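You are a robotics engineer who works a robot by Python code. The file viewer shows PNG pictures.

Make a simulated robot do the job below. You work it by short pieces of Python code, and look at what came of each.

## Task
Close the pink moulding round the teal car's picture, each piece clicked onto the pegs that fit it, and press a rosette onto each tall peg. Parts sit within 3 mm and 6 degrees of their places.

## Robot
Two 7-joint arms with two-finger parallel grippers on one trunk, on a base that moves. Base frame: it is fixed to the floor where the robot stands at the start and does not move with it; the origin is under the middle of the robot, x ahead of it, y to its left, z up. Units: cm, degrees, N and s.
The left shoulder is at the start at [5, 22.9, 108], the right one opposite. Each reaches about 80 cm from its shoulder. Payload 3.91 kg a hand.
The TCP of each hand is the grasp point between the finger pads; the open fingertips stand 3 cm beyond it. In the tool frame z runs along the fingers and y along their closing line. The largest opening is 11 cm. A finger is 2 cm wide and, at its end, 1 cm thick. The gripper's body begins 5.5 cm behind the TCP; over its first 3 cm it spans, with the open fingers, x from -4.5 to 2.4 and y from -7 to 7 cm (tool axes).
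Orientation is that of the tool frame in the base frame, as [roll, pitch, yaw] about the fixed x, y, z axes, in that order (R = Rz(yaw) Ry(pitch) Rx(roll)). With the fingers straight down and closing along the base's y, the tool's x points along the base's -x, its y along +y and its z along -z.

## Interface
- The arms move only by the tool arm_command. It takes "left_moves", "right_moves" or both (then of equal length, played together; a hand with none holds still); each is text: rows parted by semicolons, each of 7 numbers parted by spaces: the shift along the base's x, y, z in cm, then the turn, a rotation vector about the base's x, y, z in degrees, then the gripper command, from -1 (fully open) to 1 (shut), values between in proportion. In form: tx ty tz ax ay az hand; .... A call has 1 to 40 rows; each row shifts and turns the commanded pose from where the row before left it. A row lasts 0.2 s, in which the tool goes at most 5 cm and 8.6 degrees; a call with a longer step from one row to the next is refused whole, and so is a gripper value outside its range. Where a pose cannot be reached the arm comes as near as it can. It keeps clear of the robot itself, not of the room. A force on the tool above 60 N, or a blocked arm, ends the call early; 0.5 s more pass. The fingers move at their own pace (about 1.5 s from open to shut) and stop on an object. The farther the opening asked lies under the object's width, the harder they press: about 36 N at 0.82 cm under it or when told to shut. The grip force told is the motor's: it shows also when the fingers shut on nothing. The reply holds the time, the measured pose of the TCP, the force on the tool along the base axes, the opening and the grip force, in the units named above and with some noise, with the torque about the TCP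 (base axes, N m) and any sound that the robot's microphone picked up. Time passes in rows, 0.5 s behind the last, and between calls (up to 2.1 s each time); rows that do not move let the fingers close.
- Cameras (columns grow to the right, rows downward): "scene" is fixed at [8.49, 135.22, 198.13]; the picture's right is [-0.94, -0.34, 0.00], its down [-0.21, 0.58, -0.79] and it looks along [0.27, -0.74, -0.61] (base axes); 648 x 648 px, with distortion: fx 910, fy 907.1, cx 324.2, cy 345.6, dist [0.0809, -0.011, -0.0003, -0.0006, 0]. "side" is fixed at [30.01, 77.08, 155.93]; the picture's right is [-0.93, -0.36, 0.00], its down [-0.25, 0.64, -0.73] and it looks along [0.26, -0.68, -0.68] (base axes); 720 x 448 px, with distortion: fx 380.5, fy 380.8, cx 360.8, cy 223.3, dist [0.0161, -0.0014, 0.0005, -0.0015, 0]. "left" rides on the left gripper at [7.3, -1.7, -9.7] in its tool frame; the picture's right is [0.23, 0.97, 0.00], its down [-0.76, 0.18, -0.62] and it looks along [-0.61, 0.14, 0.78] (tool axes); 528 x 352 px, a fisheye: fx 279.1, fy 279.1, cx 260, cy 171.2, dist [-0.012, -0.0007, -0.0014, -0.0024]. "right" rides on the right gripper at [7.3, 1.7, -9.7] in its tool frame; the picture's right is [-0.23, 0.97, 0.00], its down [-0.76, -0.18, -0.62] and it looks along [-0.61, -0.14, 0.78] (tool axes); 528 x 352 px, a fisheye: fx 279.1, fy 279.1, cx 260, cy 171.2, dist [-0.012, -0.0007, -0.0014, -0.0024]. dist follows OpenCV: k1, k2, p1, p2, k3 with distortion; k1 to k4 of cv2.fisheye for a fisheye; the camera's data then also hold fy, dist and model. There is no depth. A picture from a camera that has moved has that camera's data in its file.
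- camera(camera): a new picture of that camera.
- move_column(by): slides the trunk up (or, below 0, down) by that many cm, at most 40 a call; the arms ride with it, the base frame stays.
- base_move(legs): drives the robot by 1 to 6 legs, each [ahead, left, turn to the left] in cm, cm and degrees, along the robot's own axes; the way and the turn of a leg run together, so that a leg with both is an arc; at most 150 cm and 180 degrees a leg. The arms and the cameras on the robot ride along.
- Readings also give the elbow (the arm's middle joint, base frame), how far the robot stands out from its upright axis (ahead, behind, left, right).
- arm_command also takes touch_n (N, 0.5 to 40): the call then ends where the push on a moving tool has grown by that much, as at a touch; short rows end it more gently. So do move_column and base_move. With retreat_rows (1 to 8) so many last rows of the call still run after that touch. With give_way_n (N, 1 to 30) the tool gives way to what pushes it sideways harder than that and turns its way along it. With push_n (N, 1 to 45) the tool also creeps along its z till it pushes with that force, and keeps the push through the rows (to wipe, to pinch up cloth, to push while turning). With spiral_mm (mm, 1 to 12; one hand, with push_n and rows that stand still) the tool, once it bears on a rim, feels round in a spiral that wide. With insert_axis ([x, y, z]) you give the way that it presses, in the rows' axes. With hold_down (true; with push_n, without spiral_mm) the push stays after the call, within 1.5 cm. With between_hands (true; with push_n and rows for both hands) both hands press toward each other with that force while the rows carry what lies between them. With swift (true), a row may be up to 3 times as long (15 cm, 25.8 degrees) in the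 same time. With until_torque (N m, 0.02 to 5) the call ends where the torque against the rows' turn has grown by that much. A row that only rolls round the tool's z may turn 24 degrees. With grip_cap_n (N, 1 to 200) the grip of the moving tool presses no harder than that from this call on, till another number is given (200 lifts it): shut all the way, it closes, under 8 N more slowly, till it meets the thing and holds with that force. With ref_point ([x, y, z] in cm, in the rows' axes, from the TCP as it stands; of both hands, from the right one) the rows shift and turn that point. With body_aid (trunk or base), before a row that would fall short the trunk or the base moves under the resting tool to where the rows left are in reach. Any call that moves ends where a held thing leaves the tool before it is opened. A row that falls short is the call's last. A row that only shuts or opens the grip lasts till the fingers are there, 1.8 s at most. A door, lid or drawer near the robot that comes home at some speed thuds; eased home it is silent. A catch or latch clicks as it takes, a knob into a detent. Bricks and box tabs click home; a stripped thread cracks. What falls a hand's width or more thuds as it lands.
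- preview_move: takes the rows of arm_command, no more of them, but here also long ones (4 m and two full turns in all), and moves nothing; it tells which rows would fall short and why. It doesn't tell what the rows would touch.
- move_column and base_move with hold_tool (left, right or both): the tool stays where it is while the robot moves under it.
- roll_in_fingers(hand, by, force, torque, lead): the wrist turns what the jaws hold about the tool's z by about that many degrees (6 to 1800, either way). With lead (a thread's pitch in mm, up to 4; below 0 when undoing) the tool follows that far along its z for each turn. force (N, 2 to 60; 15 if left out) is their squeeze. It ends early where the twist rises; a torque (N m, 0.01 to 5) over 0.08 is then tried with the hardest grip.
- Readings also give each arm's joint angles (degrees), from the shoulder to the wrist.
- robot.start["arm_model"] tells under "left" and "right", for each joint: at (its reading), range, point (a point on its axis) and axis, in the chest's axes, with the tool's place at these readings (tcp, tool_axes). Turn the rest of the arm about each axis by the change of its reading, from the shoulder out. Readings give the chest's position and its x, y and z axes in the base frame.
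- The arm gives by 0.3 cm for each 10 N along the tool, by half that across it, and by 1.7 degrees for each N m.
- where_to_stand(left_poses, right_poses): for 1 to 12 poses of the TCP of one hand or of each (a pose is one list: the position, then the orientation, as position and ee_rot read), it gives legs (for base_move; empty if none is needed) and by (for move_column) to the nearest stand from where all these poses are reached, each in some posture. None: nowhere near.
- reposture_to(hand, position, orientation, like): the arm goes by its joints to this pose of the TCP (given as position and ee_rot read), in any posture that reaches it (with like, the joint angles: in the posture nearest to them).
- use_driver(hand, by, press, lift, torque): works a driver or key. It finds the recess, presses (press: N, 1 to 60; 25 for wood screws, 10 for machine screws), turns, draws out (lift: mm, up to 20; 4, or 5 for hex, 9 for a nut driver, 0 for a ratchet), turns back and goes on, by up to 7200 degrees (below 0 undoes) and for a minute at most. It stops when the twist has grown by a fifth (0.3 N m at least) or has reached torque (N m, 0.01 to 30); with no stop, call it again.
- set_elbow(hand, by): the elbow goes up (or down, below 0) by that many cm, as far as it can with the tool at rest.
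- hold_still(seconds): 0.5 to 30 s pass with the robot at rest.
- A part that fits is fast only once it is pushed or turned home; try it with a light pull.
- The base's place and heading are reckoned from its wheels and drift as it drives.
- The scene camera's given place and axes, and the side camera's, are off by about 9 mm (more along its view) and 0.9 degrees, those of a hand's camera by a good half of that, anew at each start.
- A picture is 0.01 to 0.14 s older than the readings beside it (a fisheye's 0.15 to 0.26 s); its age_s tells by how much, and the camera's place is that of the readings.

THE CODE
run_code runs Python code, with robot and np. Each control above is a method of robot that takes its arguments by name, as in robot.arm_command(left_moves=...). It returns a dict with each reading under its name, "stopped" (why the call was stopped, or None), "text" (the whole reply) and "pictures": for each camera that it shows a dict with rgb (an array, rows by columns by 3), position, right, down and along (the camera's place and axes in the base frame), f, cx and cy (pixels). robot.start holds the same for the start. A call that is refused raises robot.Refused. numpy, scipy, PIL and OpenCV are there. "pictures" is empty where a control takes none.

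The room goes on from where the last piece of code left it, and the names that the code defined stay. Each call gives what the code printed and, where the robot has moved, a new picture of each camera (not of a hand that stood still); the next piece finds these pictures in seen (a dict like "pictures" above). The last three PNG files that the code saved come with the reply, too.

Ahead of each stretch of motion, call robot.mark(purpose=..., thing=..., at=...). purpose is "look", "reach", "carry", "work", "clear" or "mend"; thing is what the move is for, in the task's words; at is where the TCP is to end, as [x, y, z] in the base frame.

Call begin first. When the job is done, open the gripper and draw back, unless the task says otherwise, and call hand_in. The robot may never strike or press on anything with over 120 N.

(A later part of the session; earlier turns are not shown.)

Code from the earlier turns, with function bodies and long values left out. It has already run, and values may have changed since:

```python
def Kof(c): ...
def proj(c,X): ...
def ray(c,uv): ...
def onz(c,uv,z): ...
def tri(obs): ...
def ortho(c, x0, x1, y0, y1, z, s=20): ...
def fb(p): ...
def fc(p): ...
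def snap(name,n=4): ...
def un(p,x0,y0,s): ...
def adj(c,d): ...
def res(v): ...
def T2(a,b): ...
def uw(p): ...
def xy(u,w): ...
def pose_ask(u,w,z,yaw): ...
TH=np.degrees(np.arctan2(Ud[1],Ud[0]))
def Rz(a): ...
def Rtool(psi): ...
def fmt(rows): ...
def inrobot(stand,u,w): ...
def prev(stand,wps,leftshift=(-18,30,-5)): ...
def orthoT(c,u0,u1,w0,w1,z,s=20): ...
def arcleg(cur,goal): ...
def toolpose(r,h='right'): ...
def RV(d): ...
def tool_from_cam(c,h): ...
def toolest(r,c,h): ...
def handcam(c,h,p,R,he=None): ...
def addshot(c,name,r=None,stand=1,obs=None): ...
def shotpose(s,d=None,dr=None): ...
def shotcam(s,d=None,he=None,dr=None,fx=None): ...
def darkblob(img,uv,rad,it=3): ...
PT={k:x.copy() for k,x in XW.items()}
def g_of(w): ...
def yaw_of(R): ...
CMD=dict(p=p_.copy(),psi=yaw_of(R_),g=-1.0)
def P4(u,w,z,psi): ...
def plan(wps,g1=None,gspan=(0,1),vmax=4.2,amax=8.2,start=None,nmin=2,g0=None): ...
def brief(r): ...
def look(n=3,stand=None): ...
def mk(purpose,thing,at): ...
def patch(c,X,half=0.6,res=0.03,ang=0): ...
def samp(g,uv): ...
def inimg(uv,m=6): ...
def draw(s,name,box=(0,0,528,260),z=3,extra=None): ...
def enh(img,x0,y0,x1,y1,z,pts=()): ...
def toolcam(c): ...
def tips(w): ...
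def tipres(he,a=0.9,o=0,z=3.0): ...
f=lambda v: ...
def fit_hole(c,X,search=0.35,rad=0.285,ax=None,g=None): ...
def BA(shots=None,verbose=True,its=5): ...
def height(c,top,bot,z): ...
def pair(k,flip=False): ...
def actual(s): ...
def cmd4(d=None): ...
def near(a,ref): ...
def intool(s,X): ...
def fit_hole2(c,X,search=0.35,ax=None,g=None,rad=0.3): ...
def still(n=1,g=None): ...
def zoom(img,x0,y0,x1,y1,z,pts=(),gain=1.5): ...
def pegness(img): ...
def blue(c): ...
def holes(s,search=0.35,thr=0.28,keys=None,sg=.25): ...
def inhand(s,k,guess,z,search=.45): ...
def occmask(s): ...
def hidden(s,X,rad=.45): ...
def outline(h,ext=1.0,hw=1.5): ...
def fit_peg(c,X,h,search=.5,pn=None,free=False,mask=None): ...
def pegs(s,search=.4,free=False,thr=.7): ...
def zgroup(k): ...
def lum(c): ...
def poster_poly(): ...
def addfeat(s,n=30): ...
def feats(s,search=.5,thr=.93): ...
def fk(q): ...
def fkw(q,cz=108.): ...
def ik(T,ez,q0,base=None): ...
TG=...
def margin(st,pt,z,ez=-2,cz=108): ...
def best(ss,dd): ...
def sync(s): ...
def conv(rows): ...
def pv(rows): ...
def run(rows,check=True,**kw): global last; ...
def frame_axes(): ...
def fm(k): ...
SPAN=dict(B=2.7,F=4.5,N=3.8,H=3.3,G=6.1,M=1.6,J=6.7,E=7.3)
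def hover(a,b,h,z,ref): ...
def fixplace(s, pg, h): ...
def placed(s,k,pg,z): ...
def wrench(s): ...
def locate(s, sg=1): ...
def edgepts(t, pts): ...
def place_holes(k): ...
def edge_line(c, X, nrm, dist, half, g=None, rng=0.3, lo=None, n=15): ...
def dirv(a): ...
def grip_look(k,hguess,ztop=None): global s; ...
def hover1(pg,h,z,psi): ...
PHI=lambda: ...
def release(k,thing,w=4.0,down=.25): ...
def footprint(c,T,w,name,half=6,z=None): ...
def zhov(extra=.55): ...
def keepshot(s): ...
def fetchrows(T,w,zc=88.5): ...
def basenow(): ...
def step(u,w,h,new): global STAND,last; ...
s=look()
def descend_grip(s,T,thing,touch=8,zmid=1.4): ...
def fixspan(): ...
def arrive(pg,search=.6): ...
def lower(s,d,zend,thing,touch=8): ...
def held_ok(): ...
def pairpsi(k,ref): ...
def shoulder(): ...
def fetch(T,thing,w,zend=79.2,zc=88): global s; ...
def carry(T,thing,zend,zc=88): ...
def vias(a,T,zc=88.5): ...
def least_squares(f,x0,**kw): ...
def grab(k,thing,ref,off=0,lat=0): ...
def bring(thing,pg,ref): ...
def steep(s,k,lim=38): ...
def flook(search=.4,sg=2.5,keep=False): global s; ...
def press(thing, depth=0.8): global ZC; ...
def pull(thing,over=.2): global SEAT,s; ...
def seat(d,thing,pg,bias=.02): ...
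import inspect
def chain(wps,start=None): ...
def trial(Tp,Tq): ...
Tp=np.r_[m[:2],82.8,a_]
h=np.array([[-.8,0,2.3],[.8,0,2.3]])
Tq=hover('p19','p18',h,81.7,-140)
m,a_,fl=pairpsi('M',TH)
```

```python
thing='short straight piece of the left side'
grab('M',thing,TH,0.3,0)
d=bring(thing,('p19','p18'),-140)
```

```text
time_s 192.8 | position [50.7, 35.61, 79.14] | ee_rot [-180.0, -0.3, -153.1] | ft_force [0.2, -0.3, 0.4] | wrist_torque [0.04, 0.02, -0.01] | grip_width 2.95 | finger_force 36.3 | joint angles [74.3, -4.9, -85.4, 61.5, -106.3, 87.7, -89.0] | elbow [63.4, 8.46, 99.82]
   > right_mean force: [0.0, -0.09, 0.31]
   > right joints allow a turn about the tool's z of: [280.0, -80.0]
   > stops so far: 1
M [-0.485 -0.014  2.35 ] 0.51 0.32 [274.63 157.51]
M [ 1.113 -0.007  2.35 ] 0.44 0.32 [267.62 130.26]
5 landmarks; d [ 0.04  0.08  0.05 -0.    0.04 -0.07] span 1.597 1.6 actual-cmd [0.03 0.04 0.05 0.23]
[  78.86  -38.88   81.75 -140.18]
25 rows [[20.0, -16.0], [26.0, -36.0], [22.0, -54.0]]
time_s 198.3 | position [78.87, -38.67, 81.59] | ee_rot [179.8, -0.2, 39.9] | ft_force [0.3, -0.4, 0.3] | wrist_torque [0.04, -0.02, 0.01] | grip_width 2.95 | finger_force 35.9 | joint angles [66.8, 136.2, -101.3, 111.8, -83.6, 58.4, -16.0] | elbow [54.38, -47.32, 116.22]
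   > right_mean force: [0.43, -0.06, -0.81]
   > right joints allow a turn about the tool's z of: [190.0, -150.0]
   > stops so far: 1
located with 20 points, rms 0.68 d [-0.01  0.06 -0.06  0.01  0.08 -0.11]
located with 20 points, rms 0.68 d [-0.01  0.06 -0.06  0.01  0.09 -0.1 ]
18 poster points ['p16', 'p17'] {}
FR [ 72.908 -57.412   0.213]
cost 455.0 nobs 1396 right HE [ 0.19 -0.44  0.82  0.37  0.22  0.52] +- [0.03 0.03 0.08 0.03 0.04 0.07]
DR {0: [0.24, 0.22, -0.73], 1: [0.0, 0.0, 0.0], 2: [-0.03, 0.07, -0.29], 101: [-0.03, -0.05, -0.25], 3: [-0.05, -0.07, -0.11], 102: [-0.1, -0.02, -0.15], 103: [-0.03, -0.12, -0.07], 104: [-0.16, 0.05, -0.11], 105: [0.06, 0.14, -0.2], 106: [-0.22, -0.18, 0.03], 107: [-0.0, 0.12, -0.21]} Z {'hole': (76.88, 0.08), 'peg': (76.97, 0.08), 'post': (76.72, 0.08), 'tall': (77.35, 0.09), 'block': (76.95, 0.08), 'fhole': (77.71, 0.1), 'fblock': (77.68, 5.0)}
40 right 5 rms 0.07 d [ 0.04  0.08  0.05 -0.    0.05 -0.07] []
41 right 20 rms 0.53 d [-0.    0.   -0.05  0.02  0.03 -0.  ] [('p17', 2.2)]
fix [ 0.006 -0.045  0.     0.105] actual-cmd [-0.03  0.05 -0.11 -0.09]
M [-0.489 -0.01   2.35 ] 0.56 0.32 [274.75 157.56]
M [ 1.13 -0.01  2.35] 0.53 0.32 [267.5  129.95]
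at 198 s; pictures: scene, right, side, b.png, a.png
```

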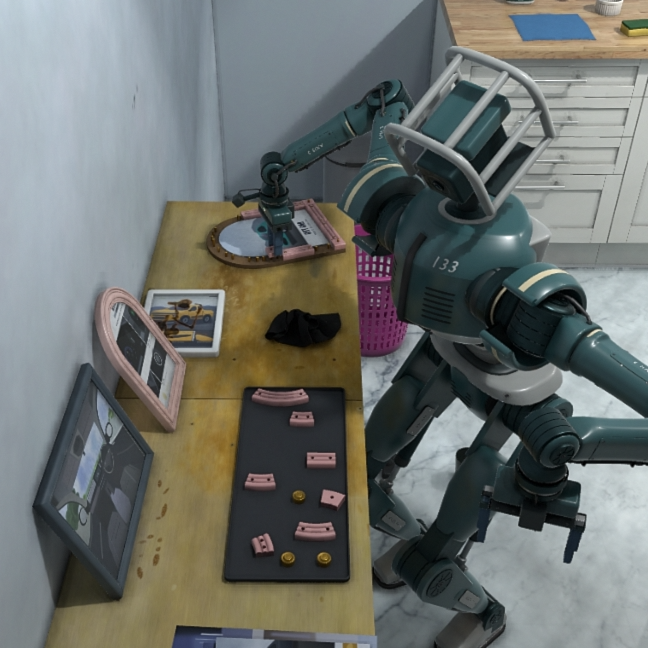

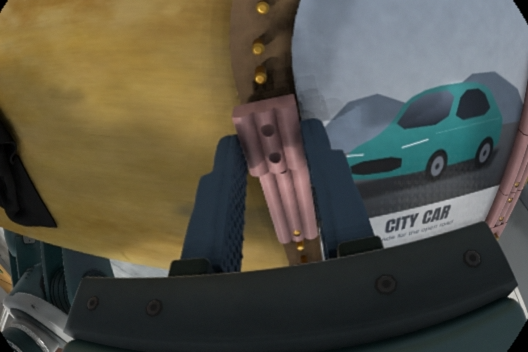

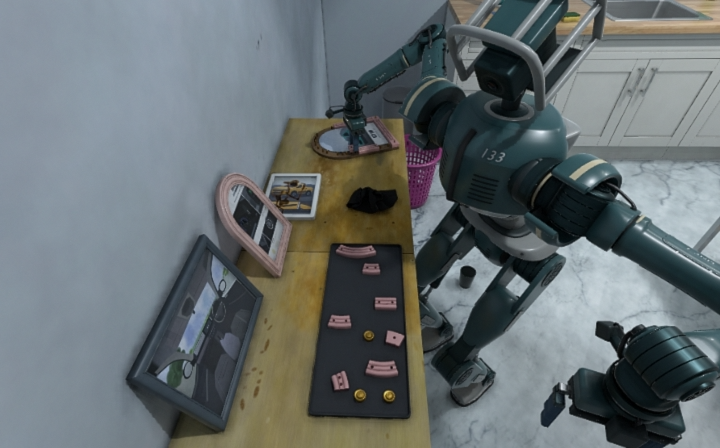

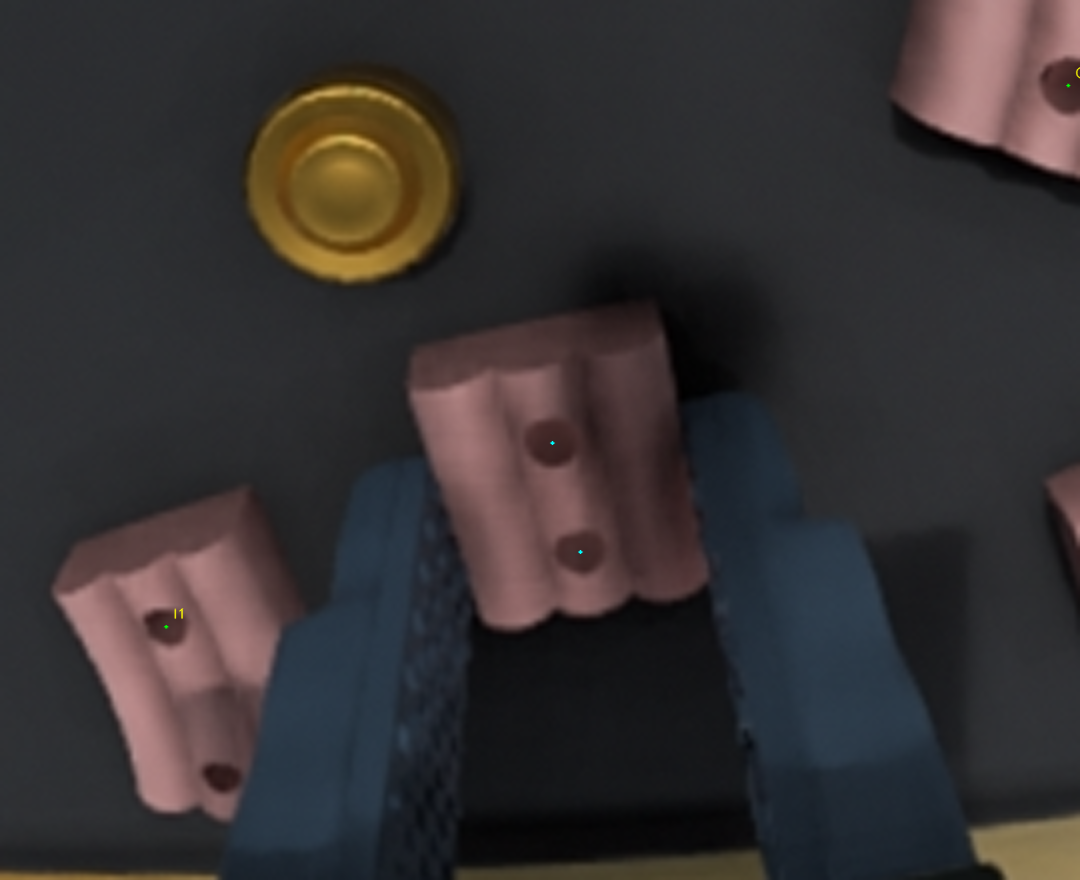

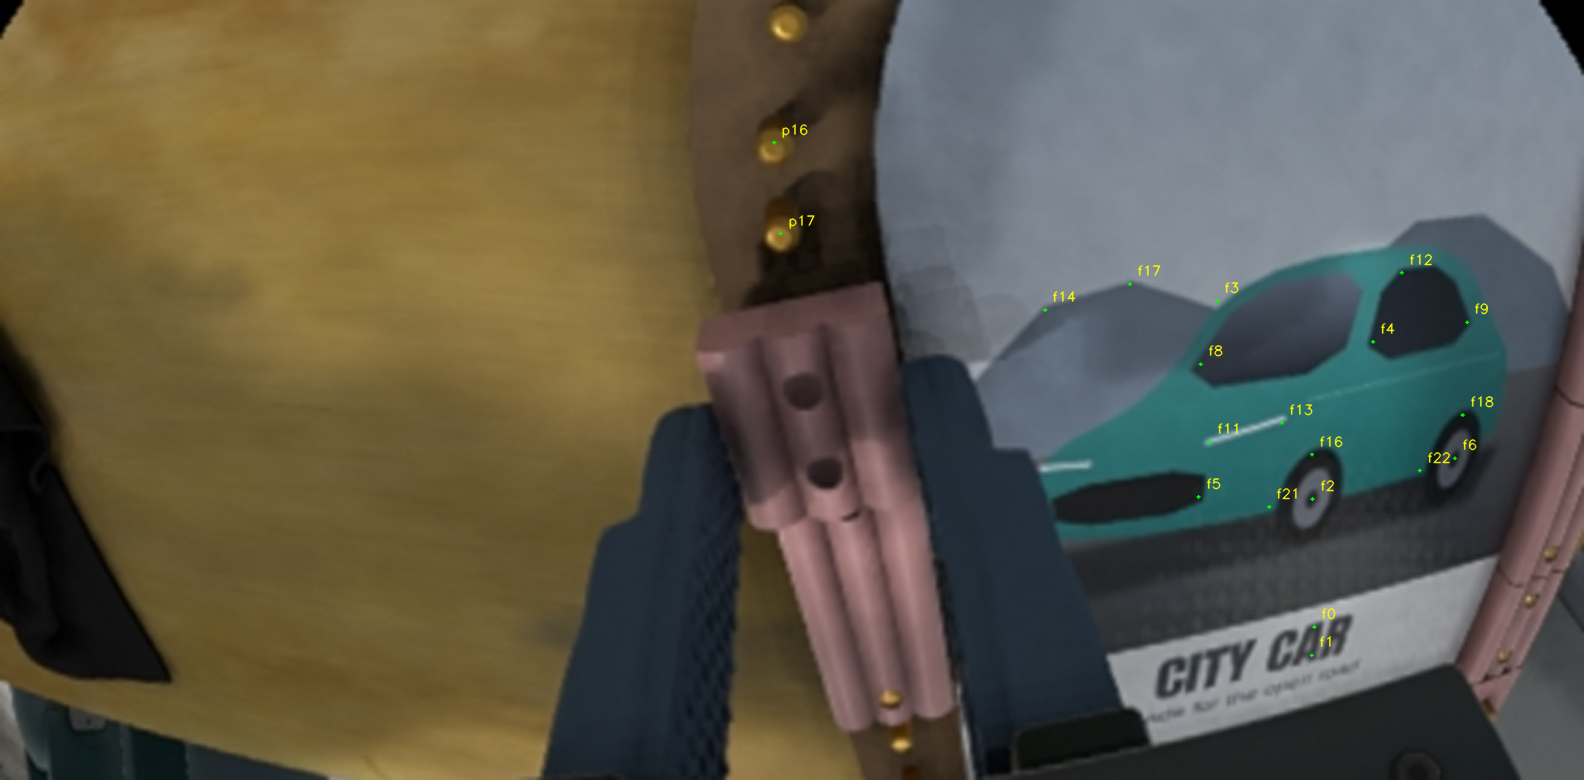

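```python
ok=seat(d,thing,('p19','p18'),bias=-.02); print(ok)
```

```text
time_s 200.1 | position [78.91, -38.69, 80.13] | ee_rot [179.8, -0.2, 39.9] | ft_force [0.0, -0.5, -1.1] | wrist_torque [0.01, -0.03, -0.02] | grip_width 2.95 | finger_force 36.1 | joint angles [67.1, 134.7, -104.1, 110.9, -84.7, 56.0, -15.6] | elbow [55.21, -47.3, 115.7]
   > right joints allow a turn about the tool's z of: [190.0, -150.0]
   > stops so far: 1
located with 18 points, rms 0.54 d [-0.09  0.03 -0.08 -0.02  0.08 -0.03]
located with 18 points, rms 0.53 d [-0.09  0.03 -0.08 -0.03  0.09 -0.03]
16 poster points ['p16', 'p17'] {}
lowered to 80.17 (wanted 80.15) fix [0.036 0.02  0.    0.044]
time_s 201.4 | position [78.82, -38.85, 79.92] | ee_rot [-180.0, -0.4, 40.0] | ft_force [-1.9, -0.8, 20.9] | wrist_torque [0.12, 0.22, 0.03] | grip_width 2.95 | finger_force 35.9 | joint angles [67.4, 134.3, -104.6, 110.1, -84.1, 55.6, -16.4] | elbow [55.33, -47.14, 115.49]
   > right_mean force: [-1.75, -1.24, 20.28]
   > right joints allow a turn about the tool's z of: [190.0, -150.0]
   > heard: snap
   > stops so far: 1
located with 18 points, rms 0.62 d [ 0.02  0.11 -0.05  0.01  0.07 -0.08]
located with 18 points, rms 0.61 d [ 0.02  0.11 -0.05  0.01  0.07 -0.08]
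16 poster points ['p16', 'p17'] {}
F tool [ -1.9  -0.6 -20.9] contact at x,y [-0.17 -1.02]
top of the piece at 77.64
time_s 202.7 | position [78.83, -38.85, 79.95] | ee_rot [-179.8, -0.3, 40.0] | ft_force [0.2, 0.7, -4.6] | wrist_torque [0.12, 0.02, 0.03] | grip_width 2.95 | finger_force 36.2 | joint angles [67.0, 134.6, -104.2, 110.6, -84.0, 55.6, -16.2] | elbow [55.08, -47.35, 115.58]
   > right_mean force: [0.68, -0.29, -5.0]
   > right joints allow a turn about the tool's z of: [190.0, -150.0]
   > stops so far: 1
located with 18 points, rms 0.52 d [ 0.02  0.11 -0.07 -0.05 -0.01 -0.06]
located with 18 points, rms 0.52 d [ 0.02  0.11 -0.07 -0.05 -0.01 -0.06]
16 poster points ['p16', 'p17'] {}
hand rose 0.03 by the readings, 0.01 against the board
pull -5.0
True
at 203 s; pictures: scene, right, side, b.png
```

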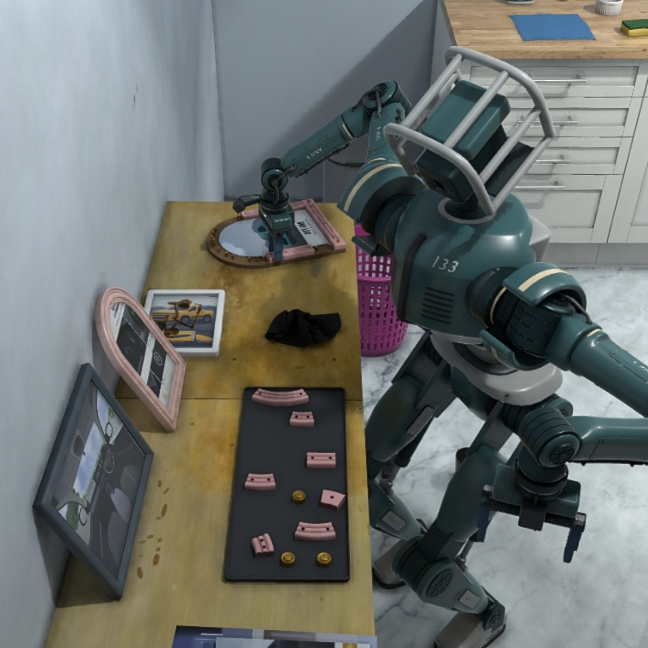

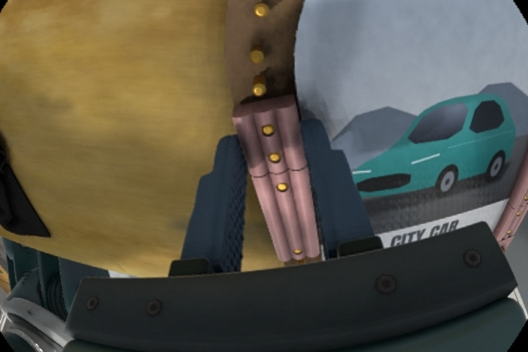

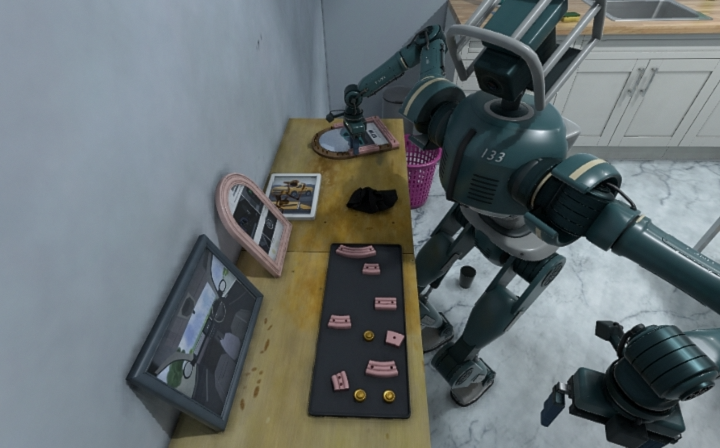

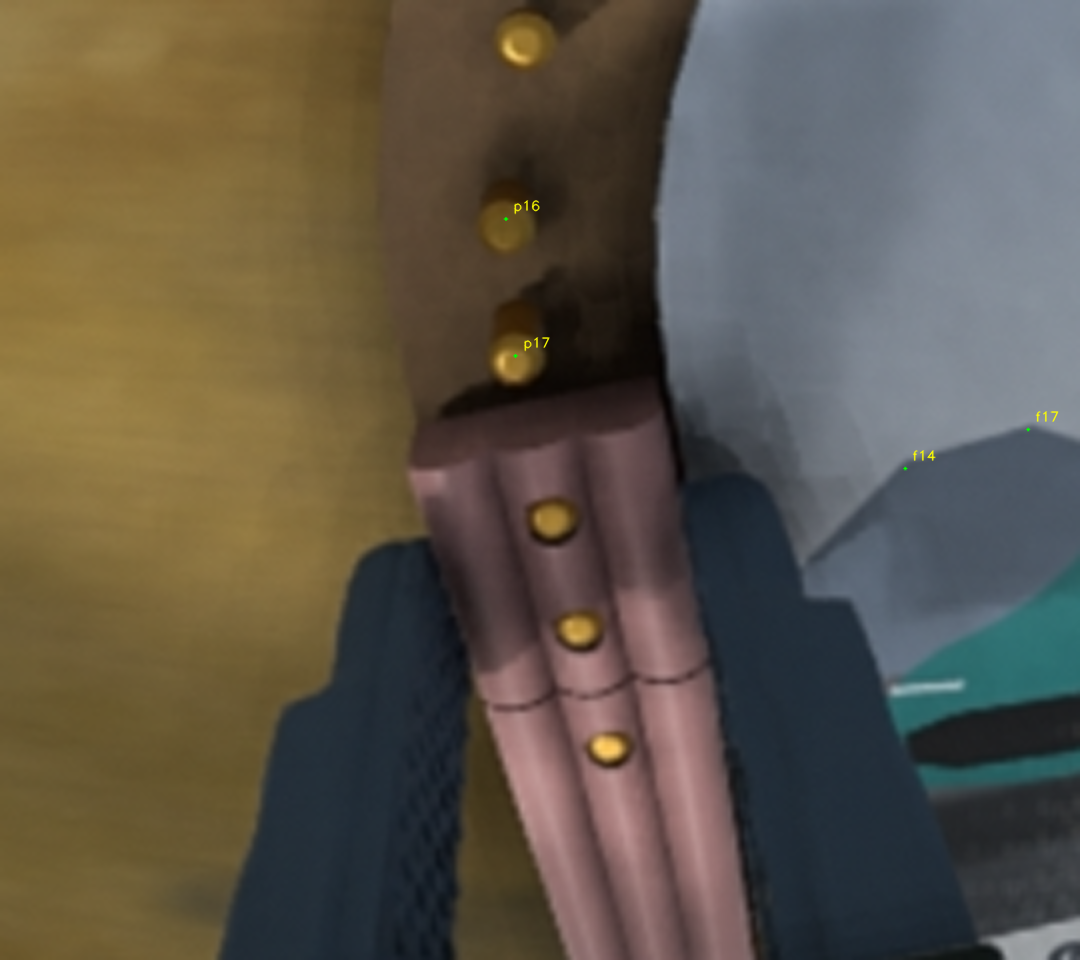

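```python
m,a_,fl=pairpsi('A',TH); Tp=np.r_[(m+.81*dirv(a_+90))[:2],82.8,a_]
h=np.array([[-4.116,-.81,2.3],[4.116,-.81,2.3]]); Tq=hover('p7','p8',h,81.7,-112)
print(np.round(Tp,1),np.round(Tq,1),np.round(uw(Tq),2)); t=trial(Tp,Tq); print(t)
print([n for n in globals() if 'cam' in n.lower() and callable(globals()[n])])
if t=='every row is in reach':
    release('M',thing,3.7,.2)
    thing='long arc of the arch'
    fetch(Tp,thing,4.3)
```

```text
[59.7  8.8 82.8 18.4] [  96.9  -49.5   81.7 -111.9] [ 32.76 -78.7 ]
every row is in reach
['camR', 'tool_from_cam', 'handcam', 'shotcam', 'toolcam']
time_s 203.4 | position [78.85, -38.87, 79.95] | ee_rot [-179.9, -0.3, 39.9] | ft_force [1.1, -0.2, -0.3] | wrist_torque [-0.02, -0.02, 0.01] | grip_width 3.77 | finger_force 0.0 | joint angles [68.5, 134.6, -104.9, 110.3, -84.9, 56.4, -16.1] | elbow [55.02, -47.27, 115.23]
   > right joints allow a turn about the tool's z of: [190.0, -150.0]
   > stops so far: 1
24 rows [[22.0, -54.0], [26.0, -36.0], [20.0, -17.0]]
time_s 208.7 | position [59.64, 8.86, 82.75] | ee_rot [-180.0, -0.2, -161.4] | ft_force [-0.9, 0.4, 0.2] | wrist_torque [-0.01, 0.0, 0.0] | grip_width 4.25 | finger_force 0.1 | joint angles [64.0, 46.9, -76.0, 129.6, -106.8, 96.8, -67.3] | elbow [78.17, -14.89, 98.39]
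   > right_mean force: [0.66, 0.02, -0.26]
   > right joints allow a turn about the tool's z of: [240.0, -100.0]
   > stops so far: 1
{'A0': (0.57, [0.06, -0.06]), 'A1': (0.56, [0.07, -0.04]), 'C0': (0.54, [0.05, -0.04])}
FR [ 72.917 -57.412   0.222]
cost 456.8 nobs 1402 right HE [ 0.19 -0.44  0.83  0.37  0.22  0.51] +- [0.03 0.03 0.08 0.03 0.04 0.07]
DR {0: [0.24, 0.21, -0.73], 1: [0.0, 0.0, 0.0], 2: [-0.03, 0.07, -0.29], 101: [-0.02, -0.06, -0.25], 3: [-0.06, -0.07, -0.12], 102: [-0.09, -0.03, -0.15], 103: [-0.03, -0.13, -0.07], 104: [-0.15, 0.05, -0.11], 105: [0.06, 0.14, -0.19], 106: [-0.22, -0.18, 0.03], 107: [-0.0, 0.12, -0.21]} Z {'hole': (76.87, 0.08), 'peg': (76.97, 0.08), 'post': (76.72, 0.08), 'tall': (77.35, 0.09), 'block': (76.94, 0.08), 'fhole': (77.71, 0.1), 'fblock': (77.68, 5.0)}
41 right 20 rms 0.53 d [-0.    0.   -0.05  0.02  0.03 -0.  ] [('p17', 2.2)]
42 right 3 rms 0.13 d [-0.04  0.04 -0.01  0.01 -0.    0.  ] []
at 209 s; pictures: scene, right, side, b.png
```

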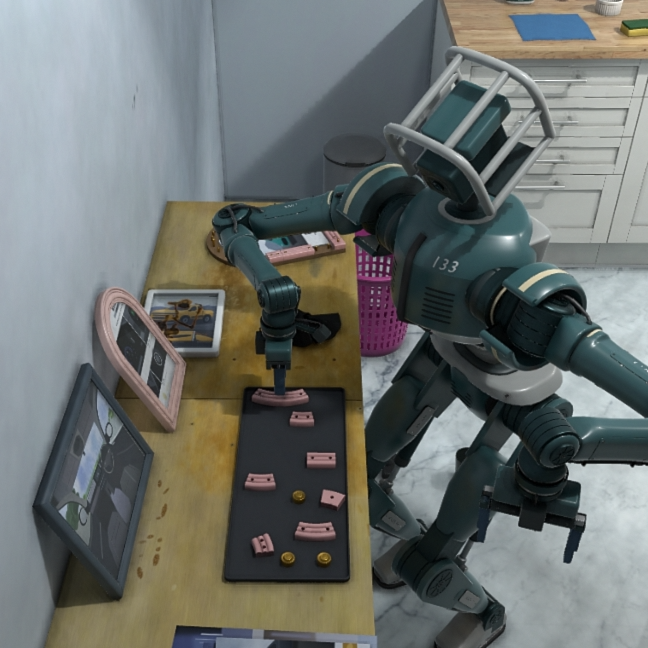

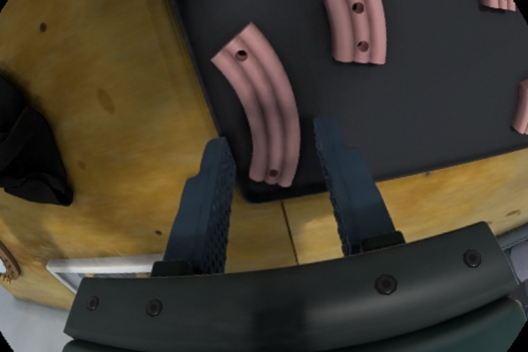

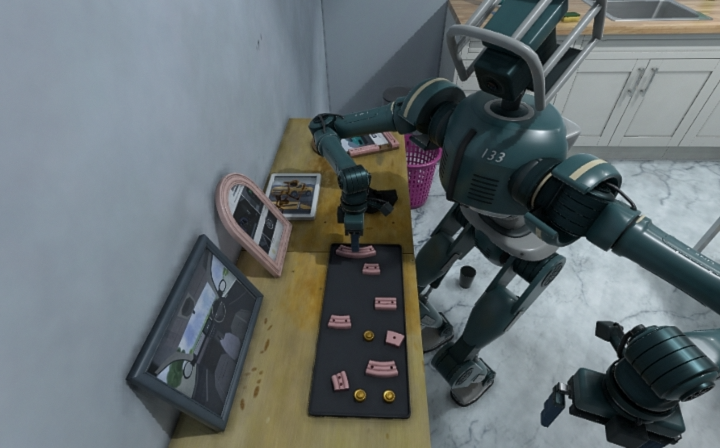

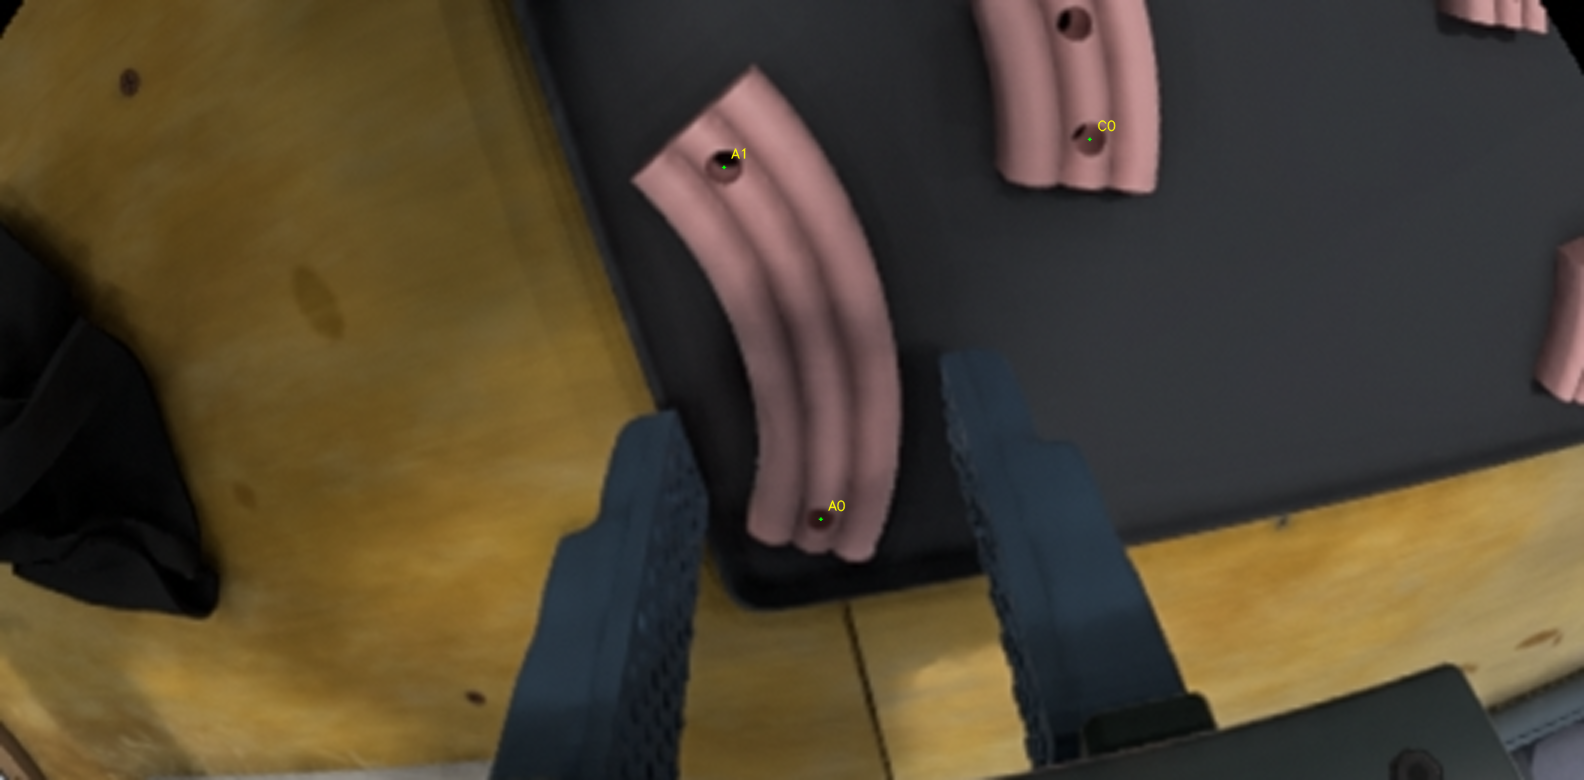

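```python
def outline(h,ext=1.0,hw=1.5):
    if len(h)==1: return [(h[0][0]+a,h[0][1]+b) for a in(-2,2) for b in(-1.55,1.55)]
    y=h[:,1].mean(); e=min(abs(y),.8)
    lo,hi=(y-hw-.55*e,hw) if y<0 else (-hw,y+hw+.55*e)
    return [(x,b) for x in(h[:,0].min()-ext-e,h[:,0].max()+ext+e) for b in(lo,hi)]
m,a_,fl=pairpsi('A',TH); footprint(shotcam(s),np.r_[(m+.81*dirv(a_+90))[:2],79,a_],4.3,'c.png')
grab('A',thing,TH,0,.81)
d=bring(thing,('p7','p8'),-112)
```

```text
time_s 211.1 | position [59.68, 8.98, 79.18] | ee_rot [-180.0, -0.2, -161.4] | ft_force [-0.3, 0.0, 0.5] | wrist_torque [-0.01, -0.01, -0.02] | grip_width 2.96 | finger_force 35.8 | joint angles [60.3, 46.6, -79.1, 127.2, -112.5, 93.1, -68.8] | elbow [77.36, -15.11, 97.31]
   > right_mean force: [-0.01, -0.24, -0.03]
   > right joints allow a turn about the tool's z of: [250.0, -110.0]
   > stops so far: 1
A [-4.166 -0.824  2.37 ] 0.58 0.32 [273.77 210.02]
A [ 4.122 -0.779  2.37 ] 0.56 0.33 [233.45  74.17]
2 landmarks; d [ 0.01  0.02  0.06  0.01  0.01 -0.02] span 8.288 8.233015394240864 actual-cmd [0.01 0.01 0.08 0.13]
[  96.88  -49.51   81.77 -111.54]
22 rows [[20.0, -17.0], [26.0, -36.0], [28.0, -58.0]]
time_s 216.0 | position [96.87, -49.18, 81.89] | ee_rot [180.0, 0.1, 68.2] | ft_force [-0.1, -0.7, 0.1] | wrist_torque [0.0, -0.02, 0.01] | grip_width 2.94 | finger_force 36.1 | joint angles [65.8, 103.2, -102.5, 43.3, -58.8, 70.4, -82.5] | elbow [69.58, -40.48, 109.83]
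   > right_mean force: [0.01, -0.06, -0.37]
   > right joints allow a turn about the tool's z of: [260.0, -90.0]
   > stops so far: 1
located with 15 points, rms 0.36 d [ 0.08  0.11 -0.13  0.16 -0.15  0.15]
located with 15 points, rms 0.35 d [ 0.08  0.09 -0.13  0.16 -0.16  0.11]
9 poster points ['p10', 'p13', 'p14', 'p15', 'p17', 'p23'] {}
FR [ 72.917 -57.409   0.22 ]
cost 473.4 nobs 1436 right HE [ 0.18 -0.44  0.83  0.36  0.25  0.51] +- [0.03 0.03 0.08 0.03 0.04 0.07]
DR {0: [0.24, 0.2, -0.72], 1: [0.0, 0.0, 0.0], 2: [-0.03, 0.07, -0.29], 101: [-0.04, -0.07, -0.24], 3: [-0.06, -0.07, -0.11], 102: [-0.09, -0.02, -0.15], 103: [-0.03, -0.14, -0.06], 104: [-0.16, 0.05, -0.1], 105: [0.06, 0.14, -0.19], 106: [-0.22, -0.18, 0.03], 107: [-0.01, 0.12, -0.2], 108: [-0.09, -0.17, 0.02]} Z {'hole': (76.87, 0.08), 'peg': (76.97, 0.08), 'post': (76.73, 0.08), 'tall': (77.35, 0.09), 'block': (76.94, 0.08), 'fhole': (77.72, 0.1), 'fblock': (77.68, 5.0)}
43 right 2 rms 0.08 d [ 0.01  0.02  0.06  0.01  0.01 -0.02] []
44 right 15 rms 0.31 d [-0.   -0.   -0.12  0.05 -0.08  0.  ] []
fix [-0.02  -0.115  0.     0.124] actual-cmd [ 0.02  0.12  0.06 -0.13]
A [-4.136 -0.827  2.37 ] 0.5 0.33 [273.64 209.76]
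A [ 4.123 -0.782  2.37 ] 0.46 0.34 [233.41  74.15]
at 216 s; pictures: scene, right, side, c.png, b.png, a.png
```

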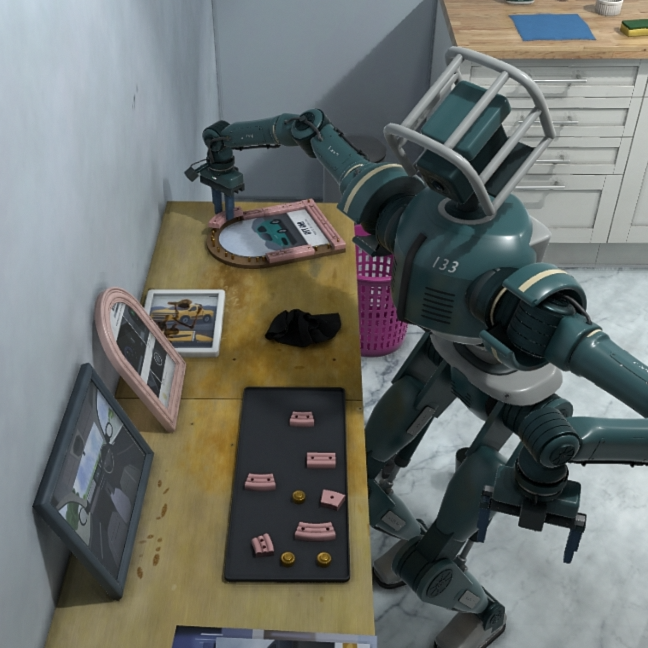

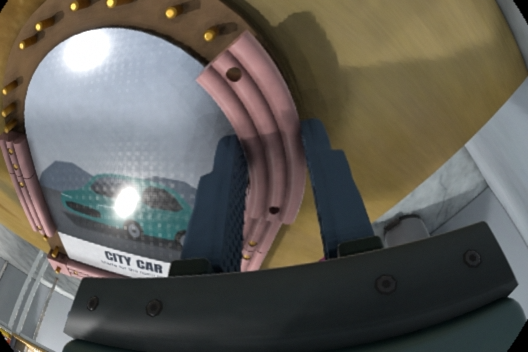

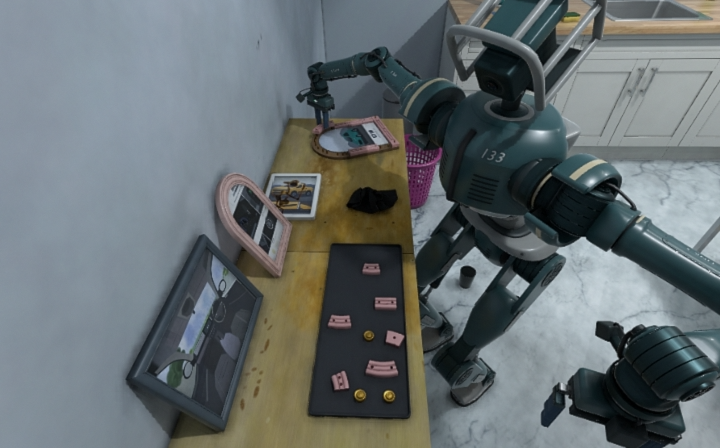

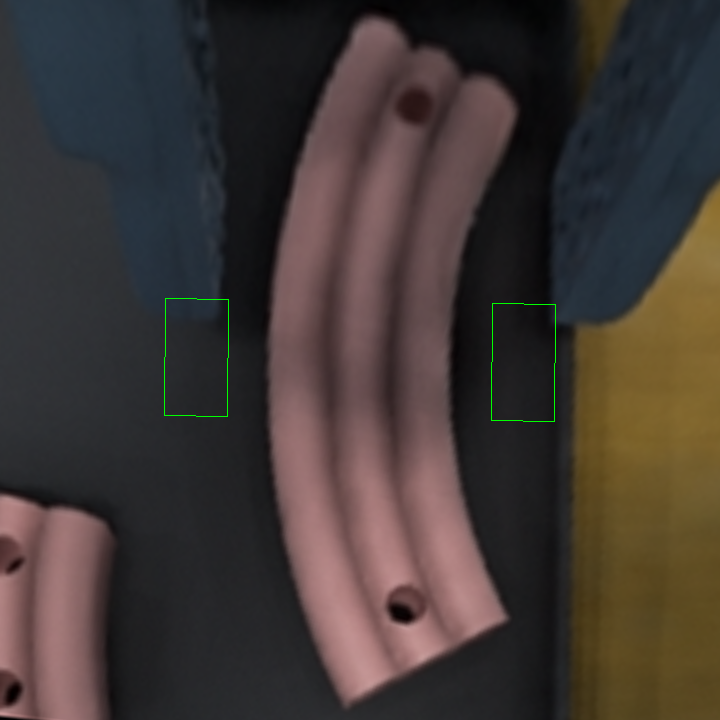

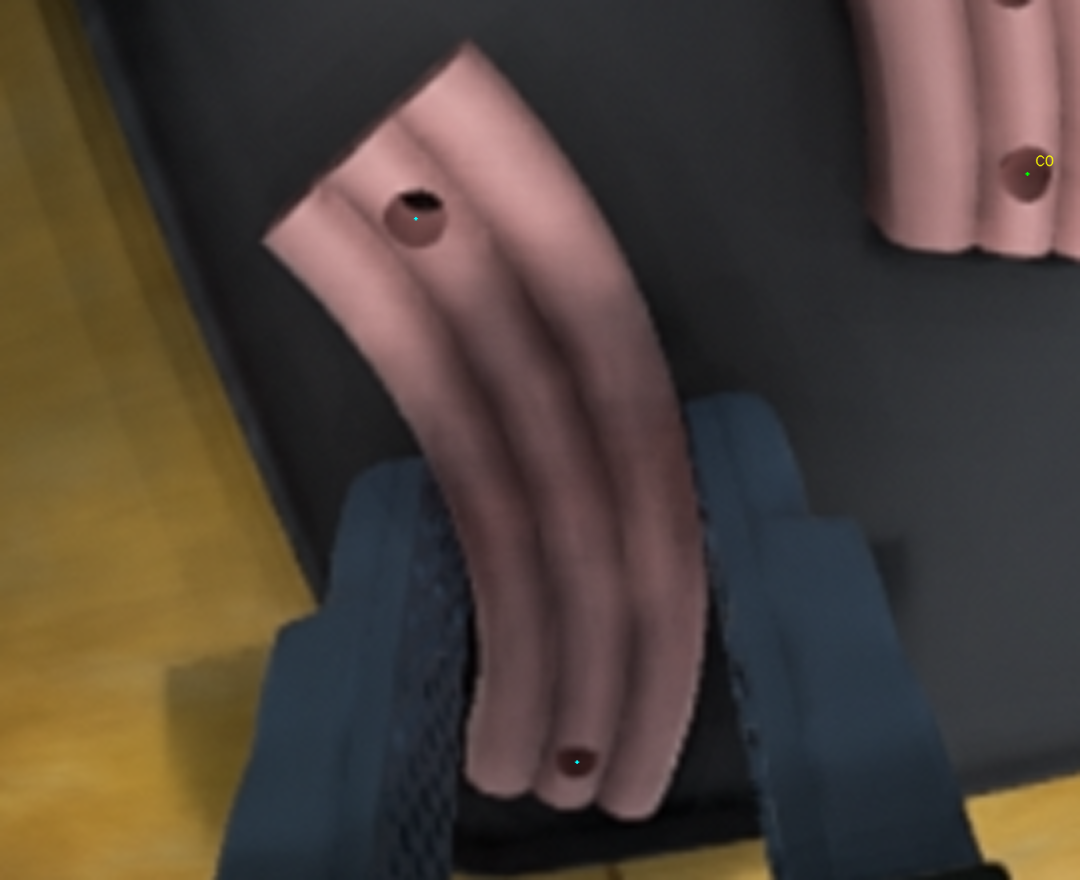

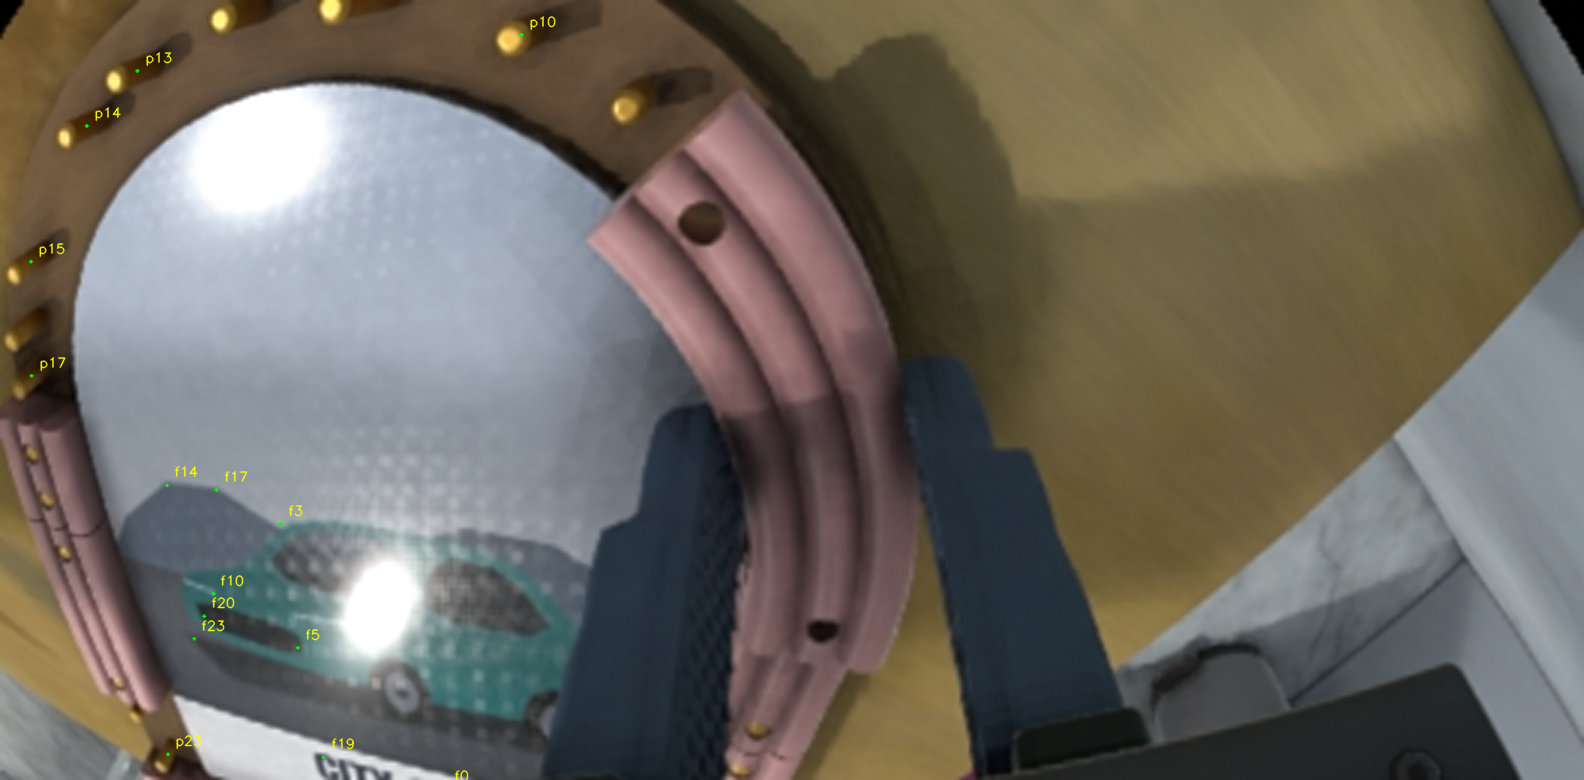

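```python
ok=seat(d,thing,('p7','p8'),bias=-.02); print(ok)
```

```text
time_s 218.0 | position [96.95, -49.34, 80.0] | ee_rot [179.9, 0.2, 68.5] | ft_force [0.5, 0.6, -0.7] | wrist_torque [0.02, 0.01, 0.0] | grip_width 2.94 | finger_force 35.9 | joint angles [66.7, 101.2, -108.0, 41.4, -54.4, 68.0, -84.3] | elbow [69.69, -40.17, 109.36]
   > right joints allow a turn about the tool's z of: [260.0, -90.0]
   > stops so far: 1
located with 14 points, rms 0.30 d [0.   0.13 0.03 0.04 0.01 0.05]
located with 14 points, rms 0.30 d [0.   0.13 0.02 0.05 0.01 0.06]
11 poster points ['p10', 'p13', 'p23'] {}
lowered to 80.09 (wanted 80.17) fix [ 0.021 -0.034  0.     0.084]
time_s 219.3 | position [96.97, -49.29, 79.93] | ee_rot [179.9, -0.3, 68.4] | ft_force [0.7, 3.4, 21.4] | wrist_torque [-0.03, 0.2, 0.08] | grip_width 2.97 | finger_force 36.6 | joint angles [67.1, 100.1, -110.1, 39.4, -51.9, 67.9, -85.8] | elbow [70.36, -39.9, 108.55]
   > right_mean force: [0.41, 2.41, 21.44]
   > right joints allow a turn about the tool's z of: [260.0, -90.0]
   > heard: snap
   > stops so far: 1
located with 14 points, rms 0.32 d [-0.03  0.07 -0.08  0.04  0.07  0.1 ]
located with 14 points, rms 0.32 d [-0.03  0.06 -0.08  0.05  0.07  0.09]
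11 poster points ['p10', 'p13', 'p23'] {}
F tool [  3.5  -0.6 -21.4] contact at x,y [-0.97 -0.74]
top of the piece at 77.61
time_s 220.6 | position [96.98, -49.29, 79.94] | ee_rot [180.0, -0.2, 68.4] | ft_force [-1.2, 0.4, -3.6] | wrist_torque [0.0, -0.04, 0.0] | grip_width 2.97 | finger_force 35.3 | joint angles [66.5, 101.1, -108.4, 41.0, -53.5, 67.9, -84.8] | elbow [69.93, -39.65, 109.01]
   > right_mean force: [-0.52, -0.48, -3.07]
   > right joints allow a turn about the tool's z of: [260.0, -90.0]
   > stops so far: 1
located with 13 points, rms 0.30 d [-0.04  0.07 -0.08  0.07  0.04  0.12]
located with 13 points, rms 0.30 d [-0.03  0.06 -0.08  0.08  0.04  0.12]
10 poster points ['p10', 'p13', 'p23'] {}
hand rose 0.00 by the readings, -0.00 against the board
pull -3.07
True
at 221 s; pictures: scene, right, side, b.png
```

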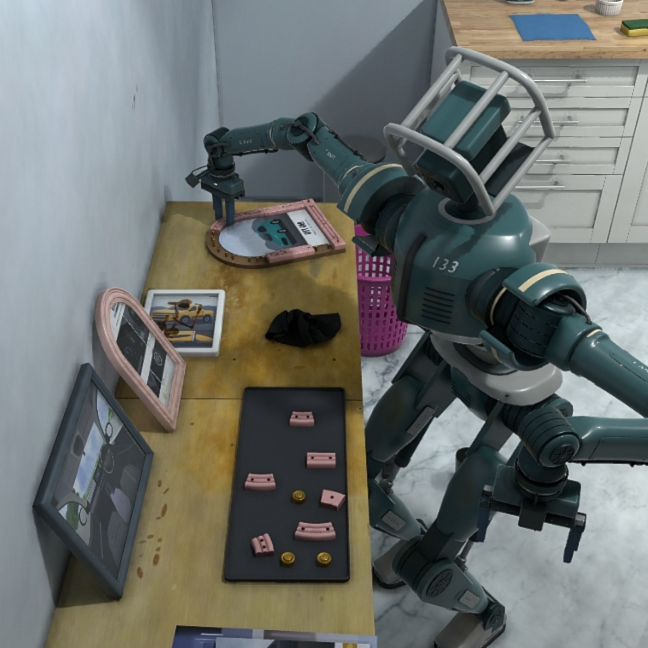

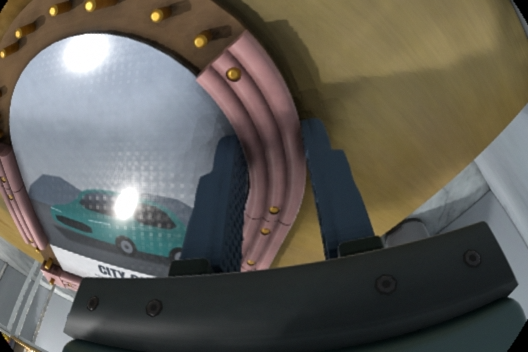

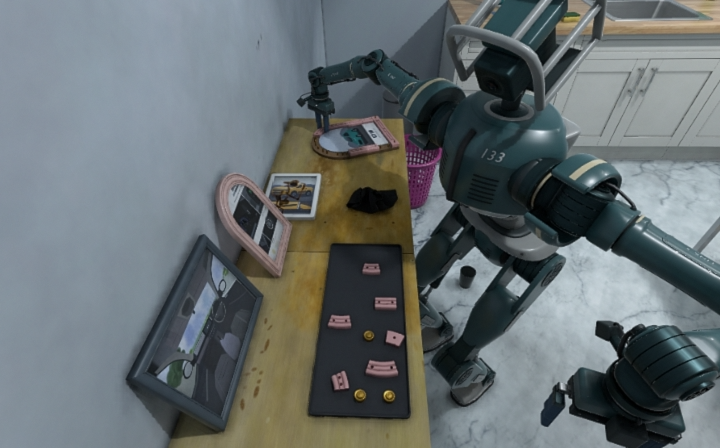

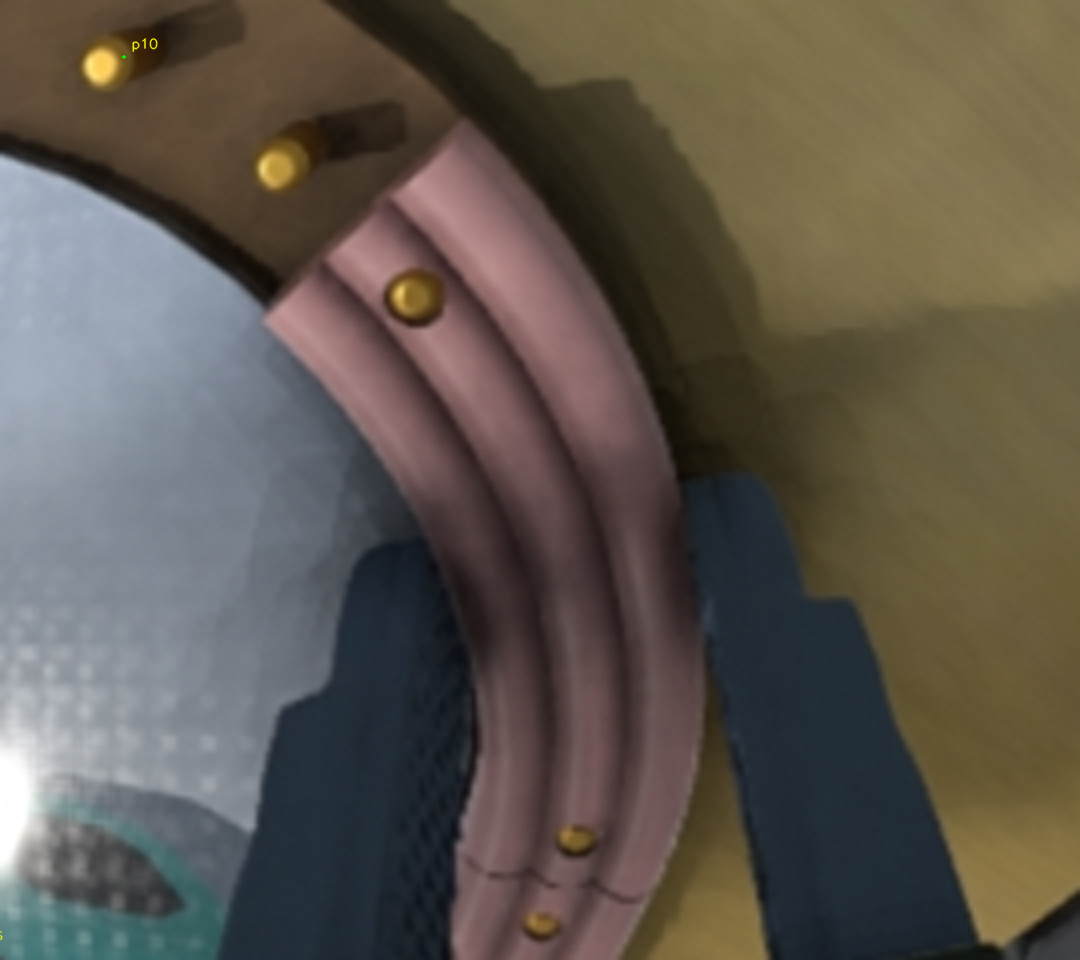

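```python
m,a_,fl=pairpsi('C',TH); Tp=np.r_[(m+.03*dirv(a_+90))[:2],82.8,a_]
h=np.array([[-1.11,-.03,2.3],[1.11,-.03,2.3]]); Tq=hover('p9','p10',h,81.7,-72)
print(np.round(Tp,1),np.round(Tq,1),np.round(uw(Tq),2)); t=trial(Tp,Tq); print(t)
if t=='every row is in reach':
    release('A',thing,3.8,.2)
    thing='short arc right of the keystone'
    fetch(Tp,thing,4.3)
```

```text
[53.6 13.  82.8 18.5] [ 97.1 -42.3  81.7 -71.8] [ 35.35 -72.  ]
every row is in reach
time_s 221.3 | position [97.01, -49.36, 79.9] | ee_rot [180.0, -0.3, 68.4] | ft_force [0.9, -0.1, 0.2] | wrist_torque [0.0, 0.02, 0.0] | grip_width 3.75 | finger_force 0.0 | joint angles [66.6, 100.9, -108.9, 40.8, -53.0, 67.7, -85.0] | elbow [70.25, -39.96, 109.07]
   > right joints allow a turn about the tool's z of: [260.0, -90.0]
   > stops so far: 1
23 rows [[27.0, -58.0], [26.0, -36.0], [20.0, -16.0]]
time_s 226.4 | position [53.51, 12.89, 82.65] | ee_rot [-179.9, -0.4, -161.5] | ft_force [0.4, -0.1, 0.1] | wrist_torque [0.02, 0.0, 0.0] | grip_width 4.29 | finger_force 0.0 | joint angles [68.2, 32.0, -81.6, 124.6, -106.8, 97.3, -56.6] | elbow [76.03, -6.94, 98.08]
   > right_mean force: [-0.32, 0.23, 0.01]
   > right joints allow a turn about the tool's z of: [230.0, -120.0]
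   > stops so far: 1
{'C0': (0.48, [-0.02, -0.04]), 'C1': (0.29, [-0.04, -0.02]), 'H0': (0.59, [-0.04, -0.05]), 'I0': (0.58, [-0.05, -0.02]), 'I1': (0.58, [-0.05, -0.01])}
FR [ 72.912 -57.41    0.213]
cost 476.8 nobs 1446 right HE [ 0.18 -0.44  0.83  0.36  0.25  0.52] +- [0.03 0.03 0.08 0.03 0.04 0.06]
DR {0: [0.24, 0.21, -0.72], 1: [0.0, 0.0, 0.0], 2: [-0.03, 0.07, -0.29], 101: [-0.04, -0.07, -0.24], 3: [-0.05, -0.06, -0.12], 102: [-0.1, -0.02, -0.15], 103: [-0.04, -0.13, -0.06], 104: [-0.16, 0.05, -0.1], 105: [0.06, 0.14, -0.19], 106: [-0.22, -0.18, 0.03], 107: [-0.01, 0.12, -0.2], 108: [-0.09, -0.17, 0.02]} Z {'hole': (76.87, 0.08), 'peg': (76.97, 0.08), 'post': (76.73, 0.08), 'tall': (77.35, 0.09), 'block': (76.94, 0.08), 'fhole': (77.72, 0.1), 'fblock': (77.68, 5.0)}
44 right 15 rms 0.31 d [-0.   -0.   -0.12  0.04 -0.08  0.  ] []
45 right 5 rms 0.18 d [ 0.03  0.03 -0.    0.    0.01 -0.03] []
at 226 s; pictures: scene, right, side, b.png
```

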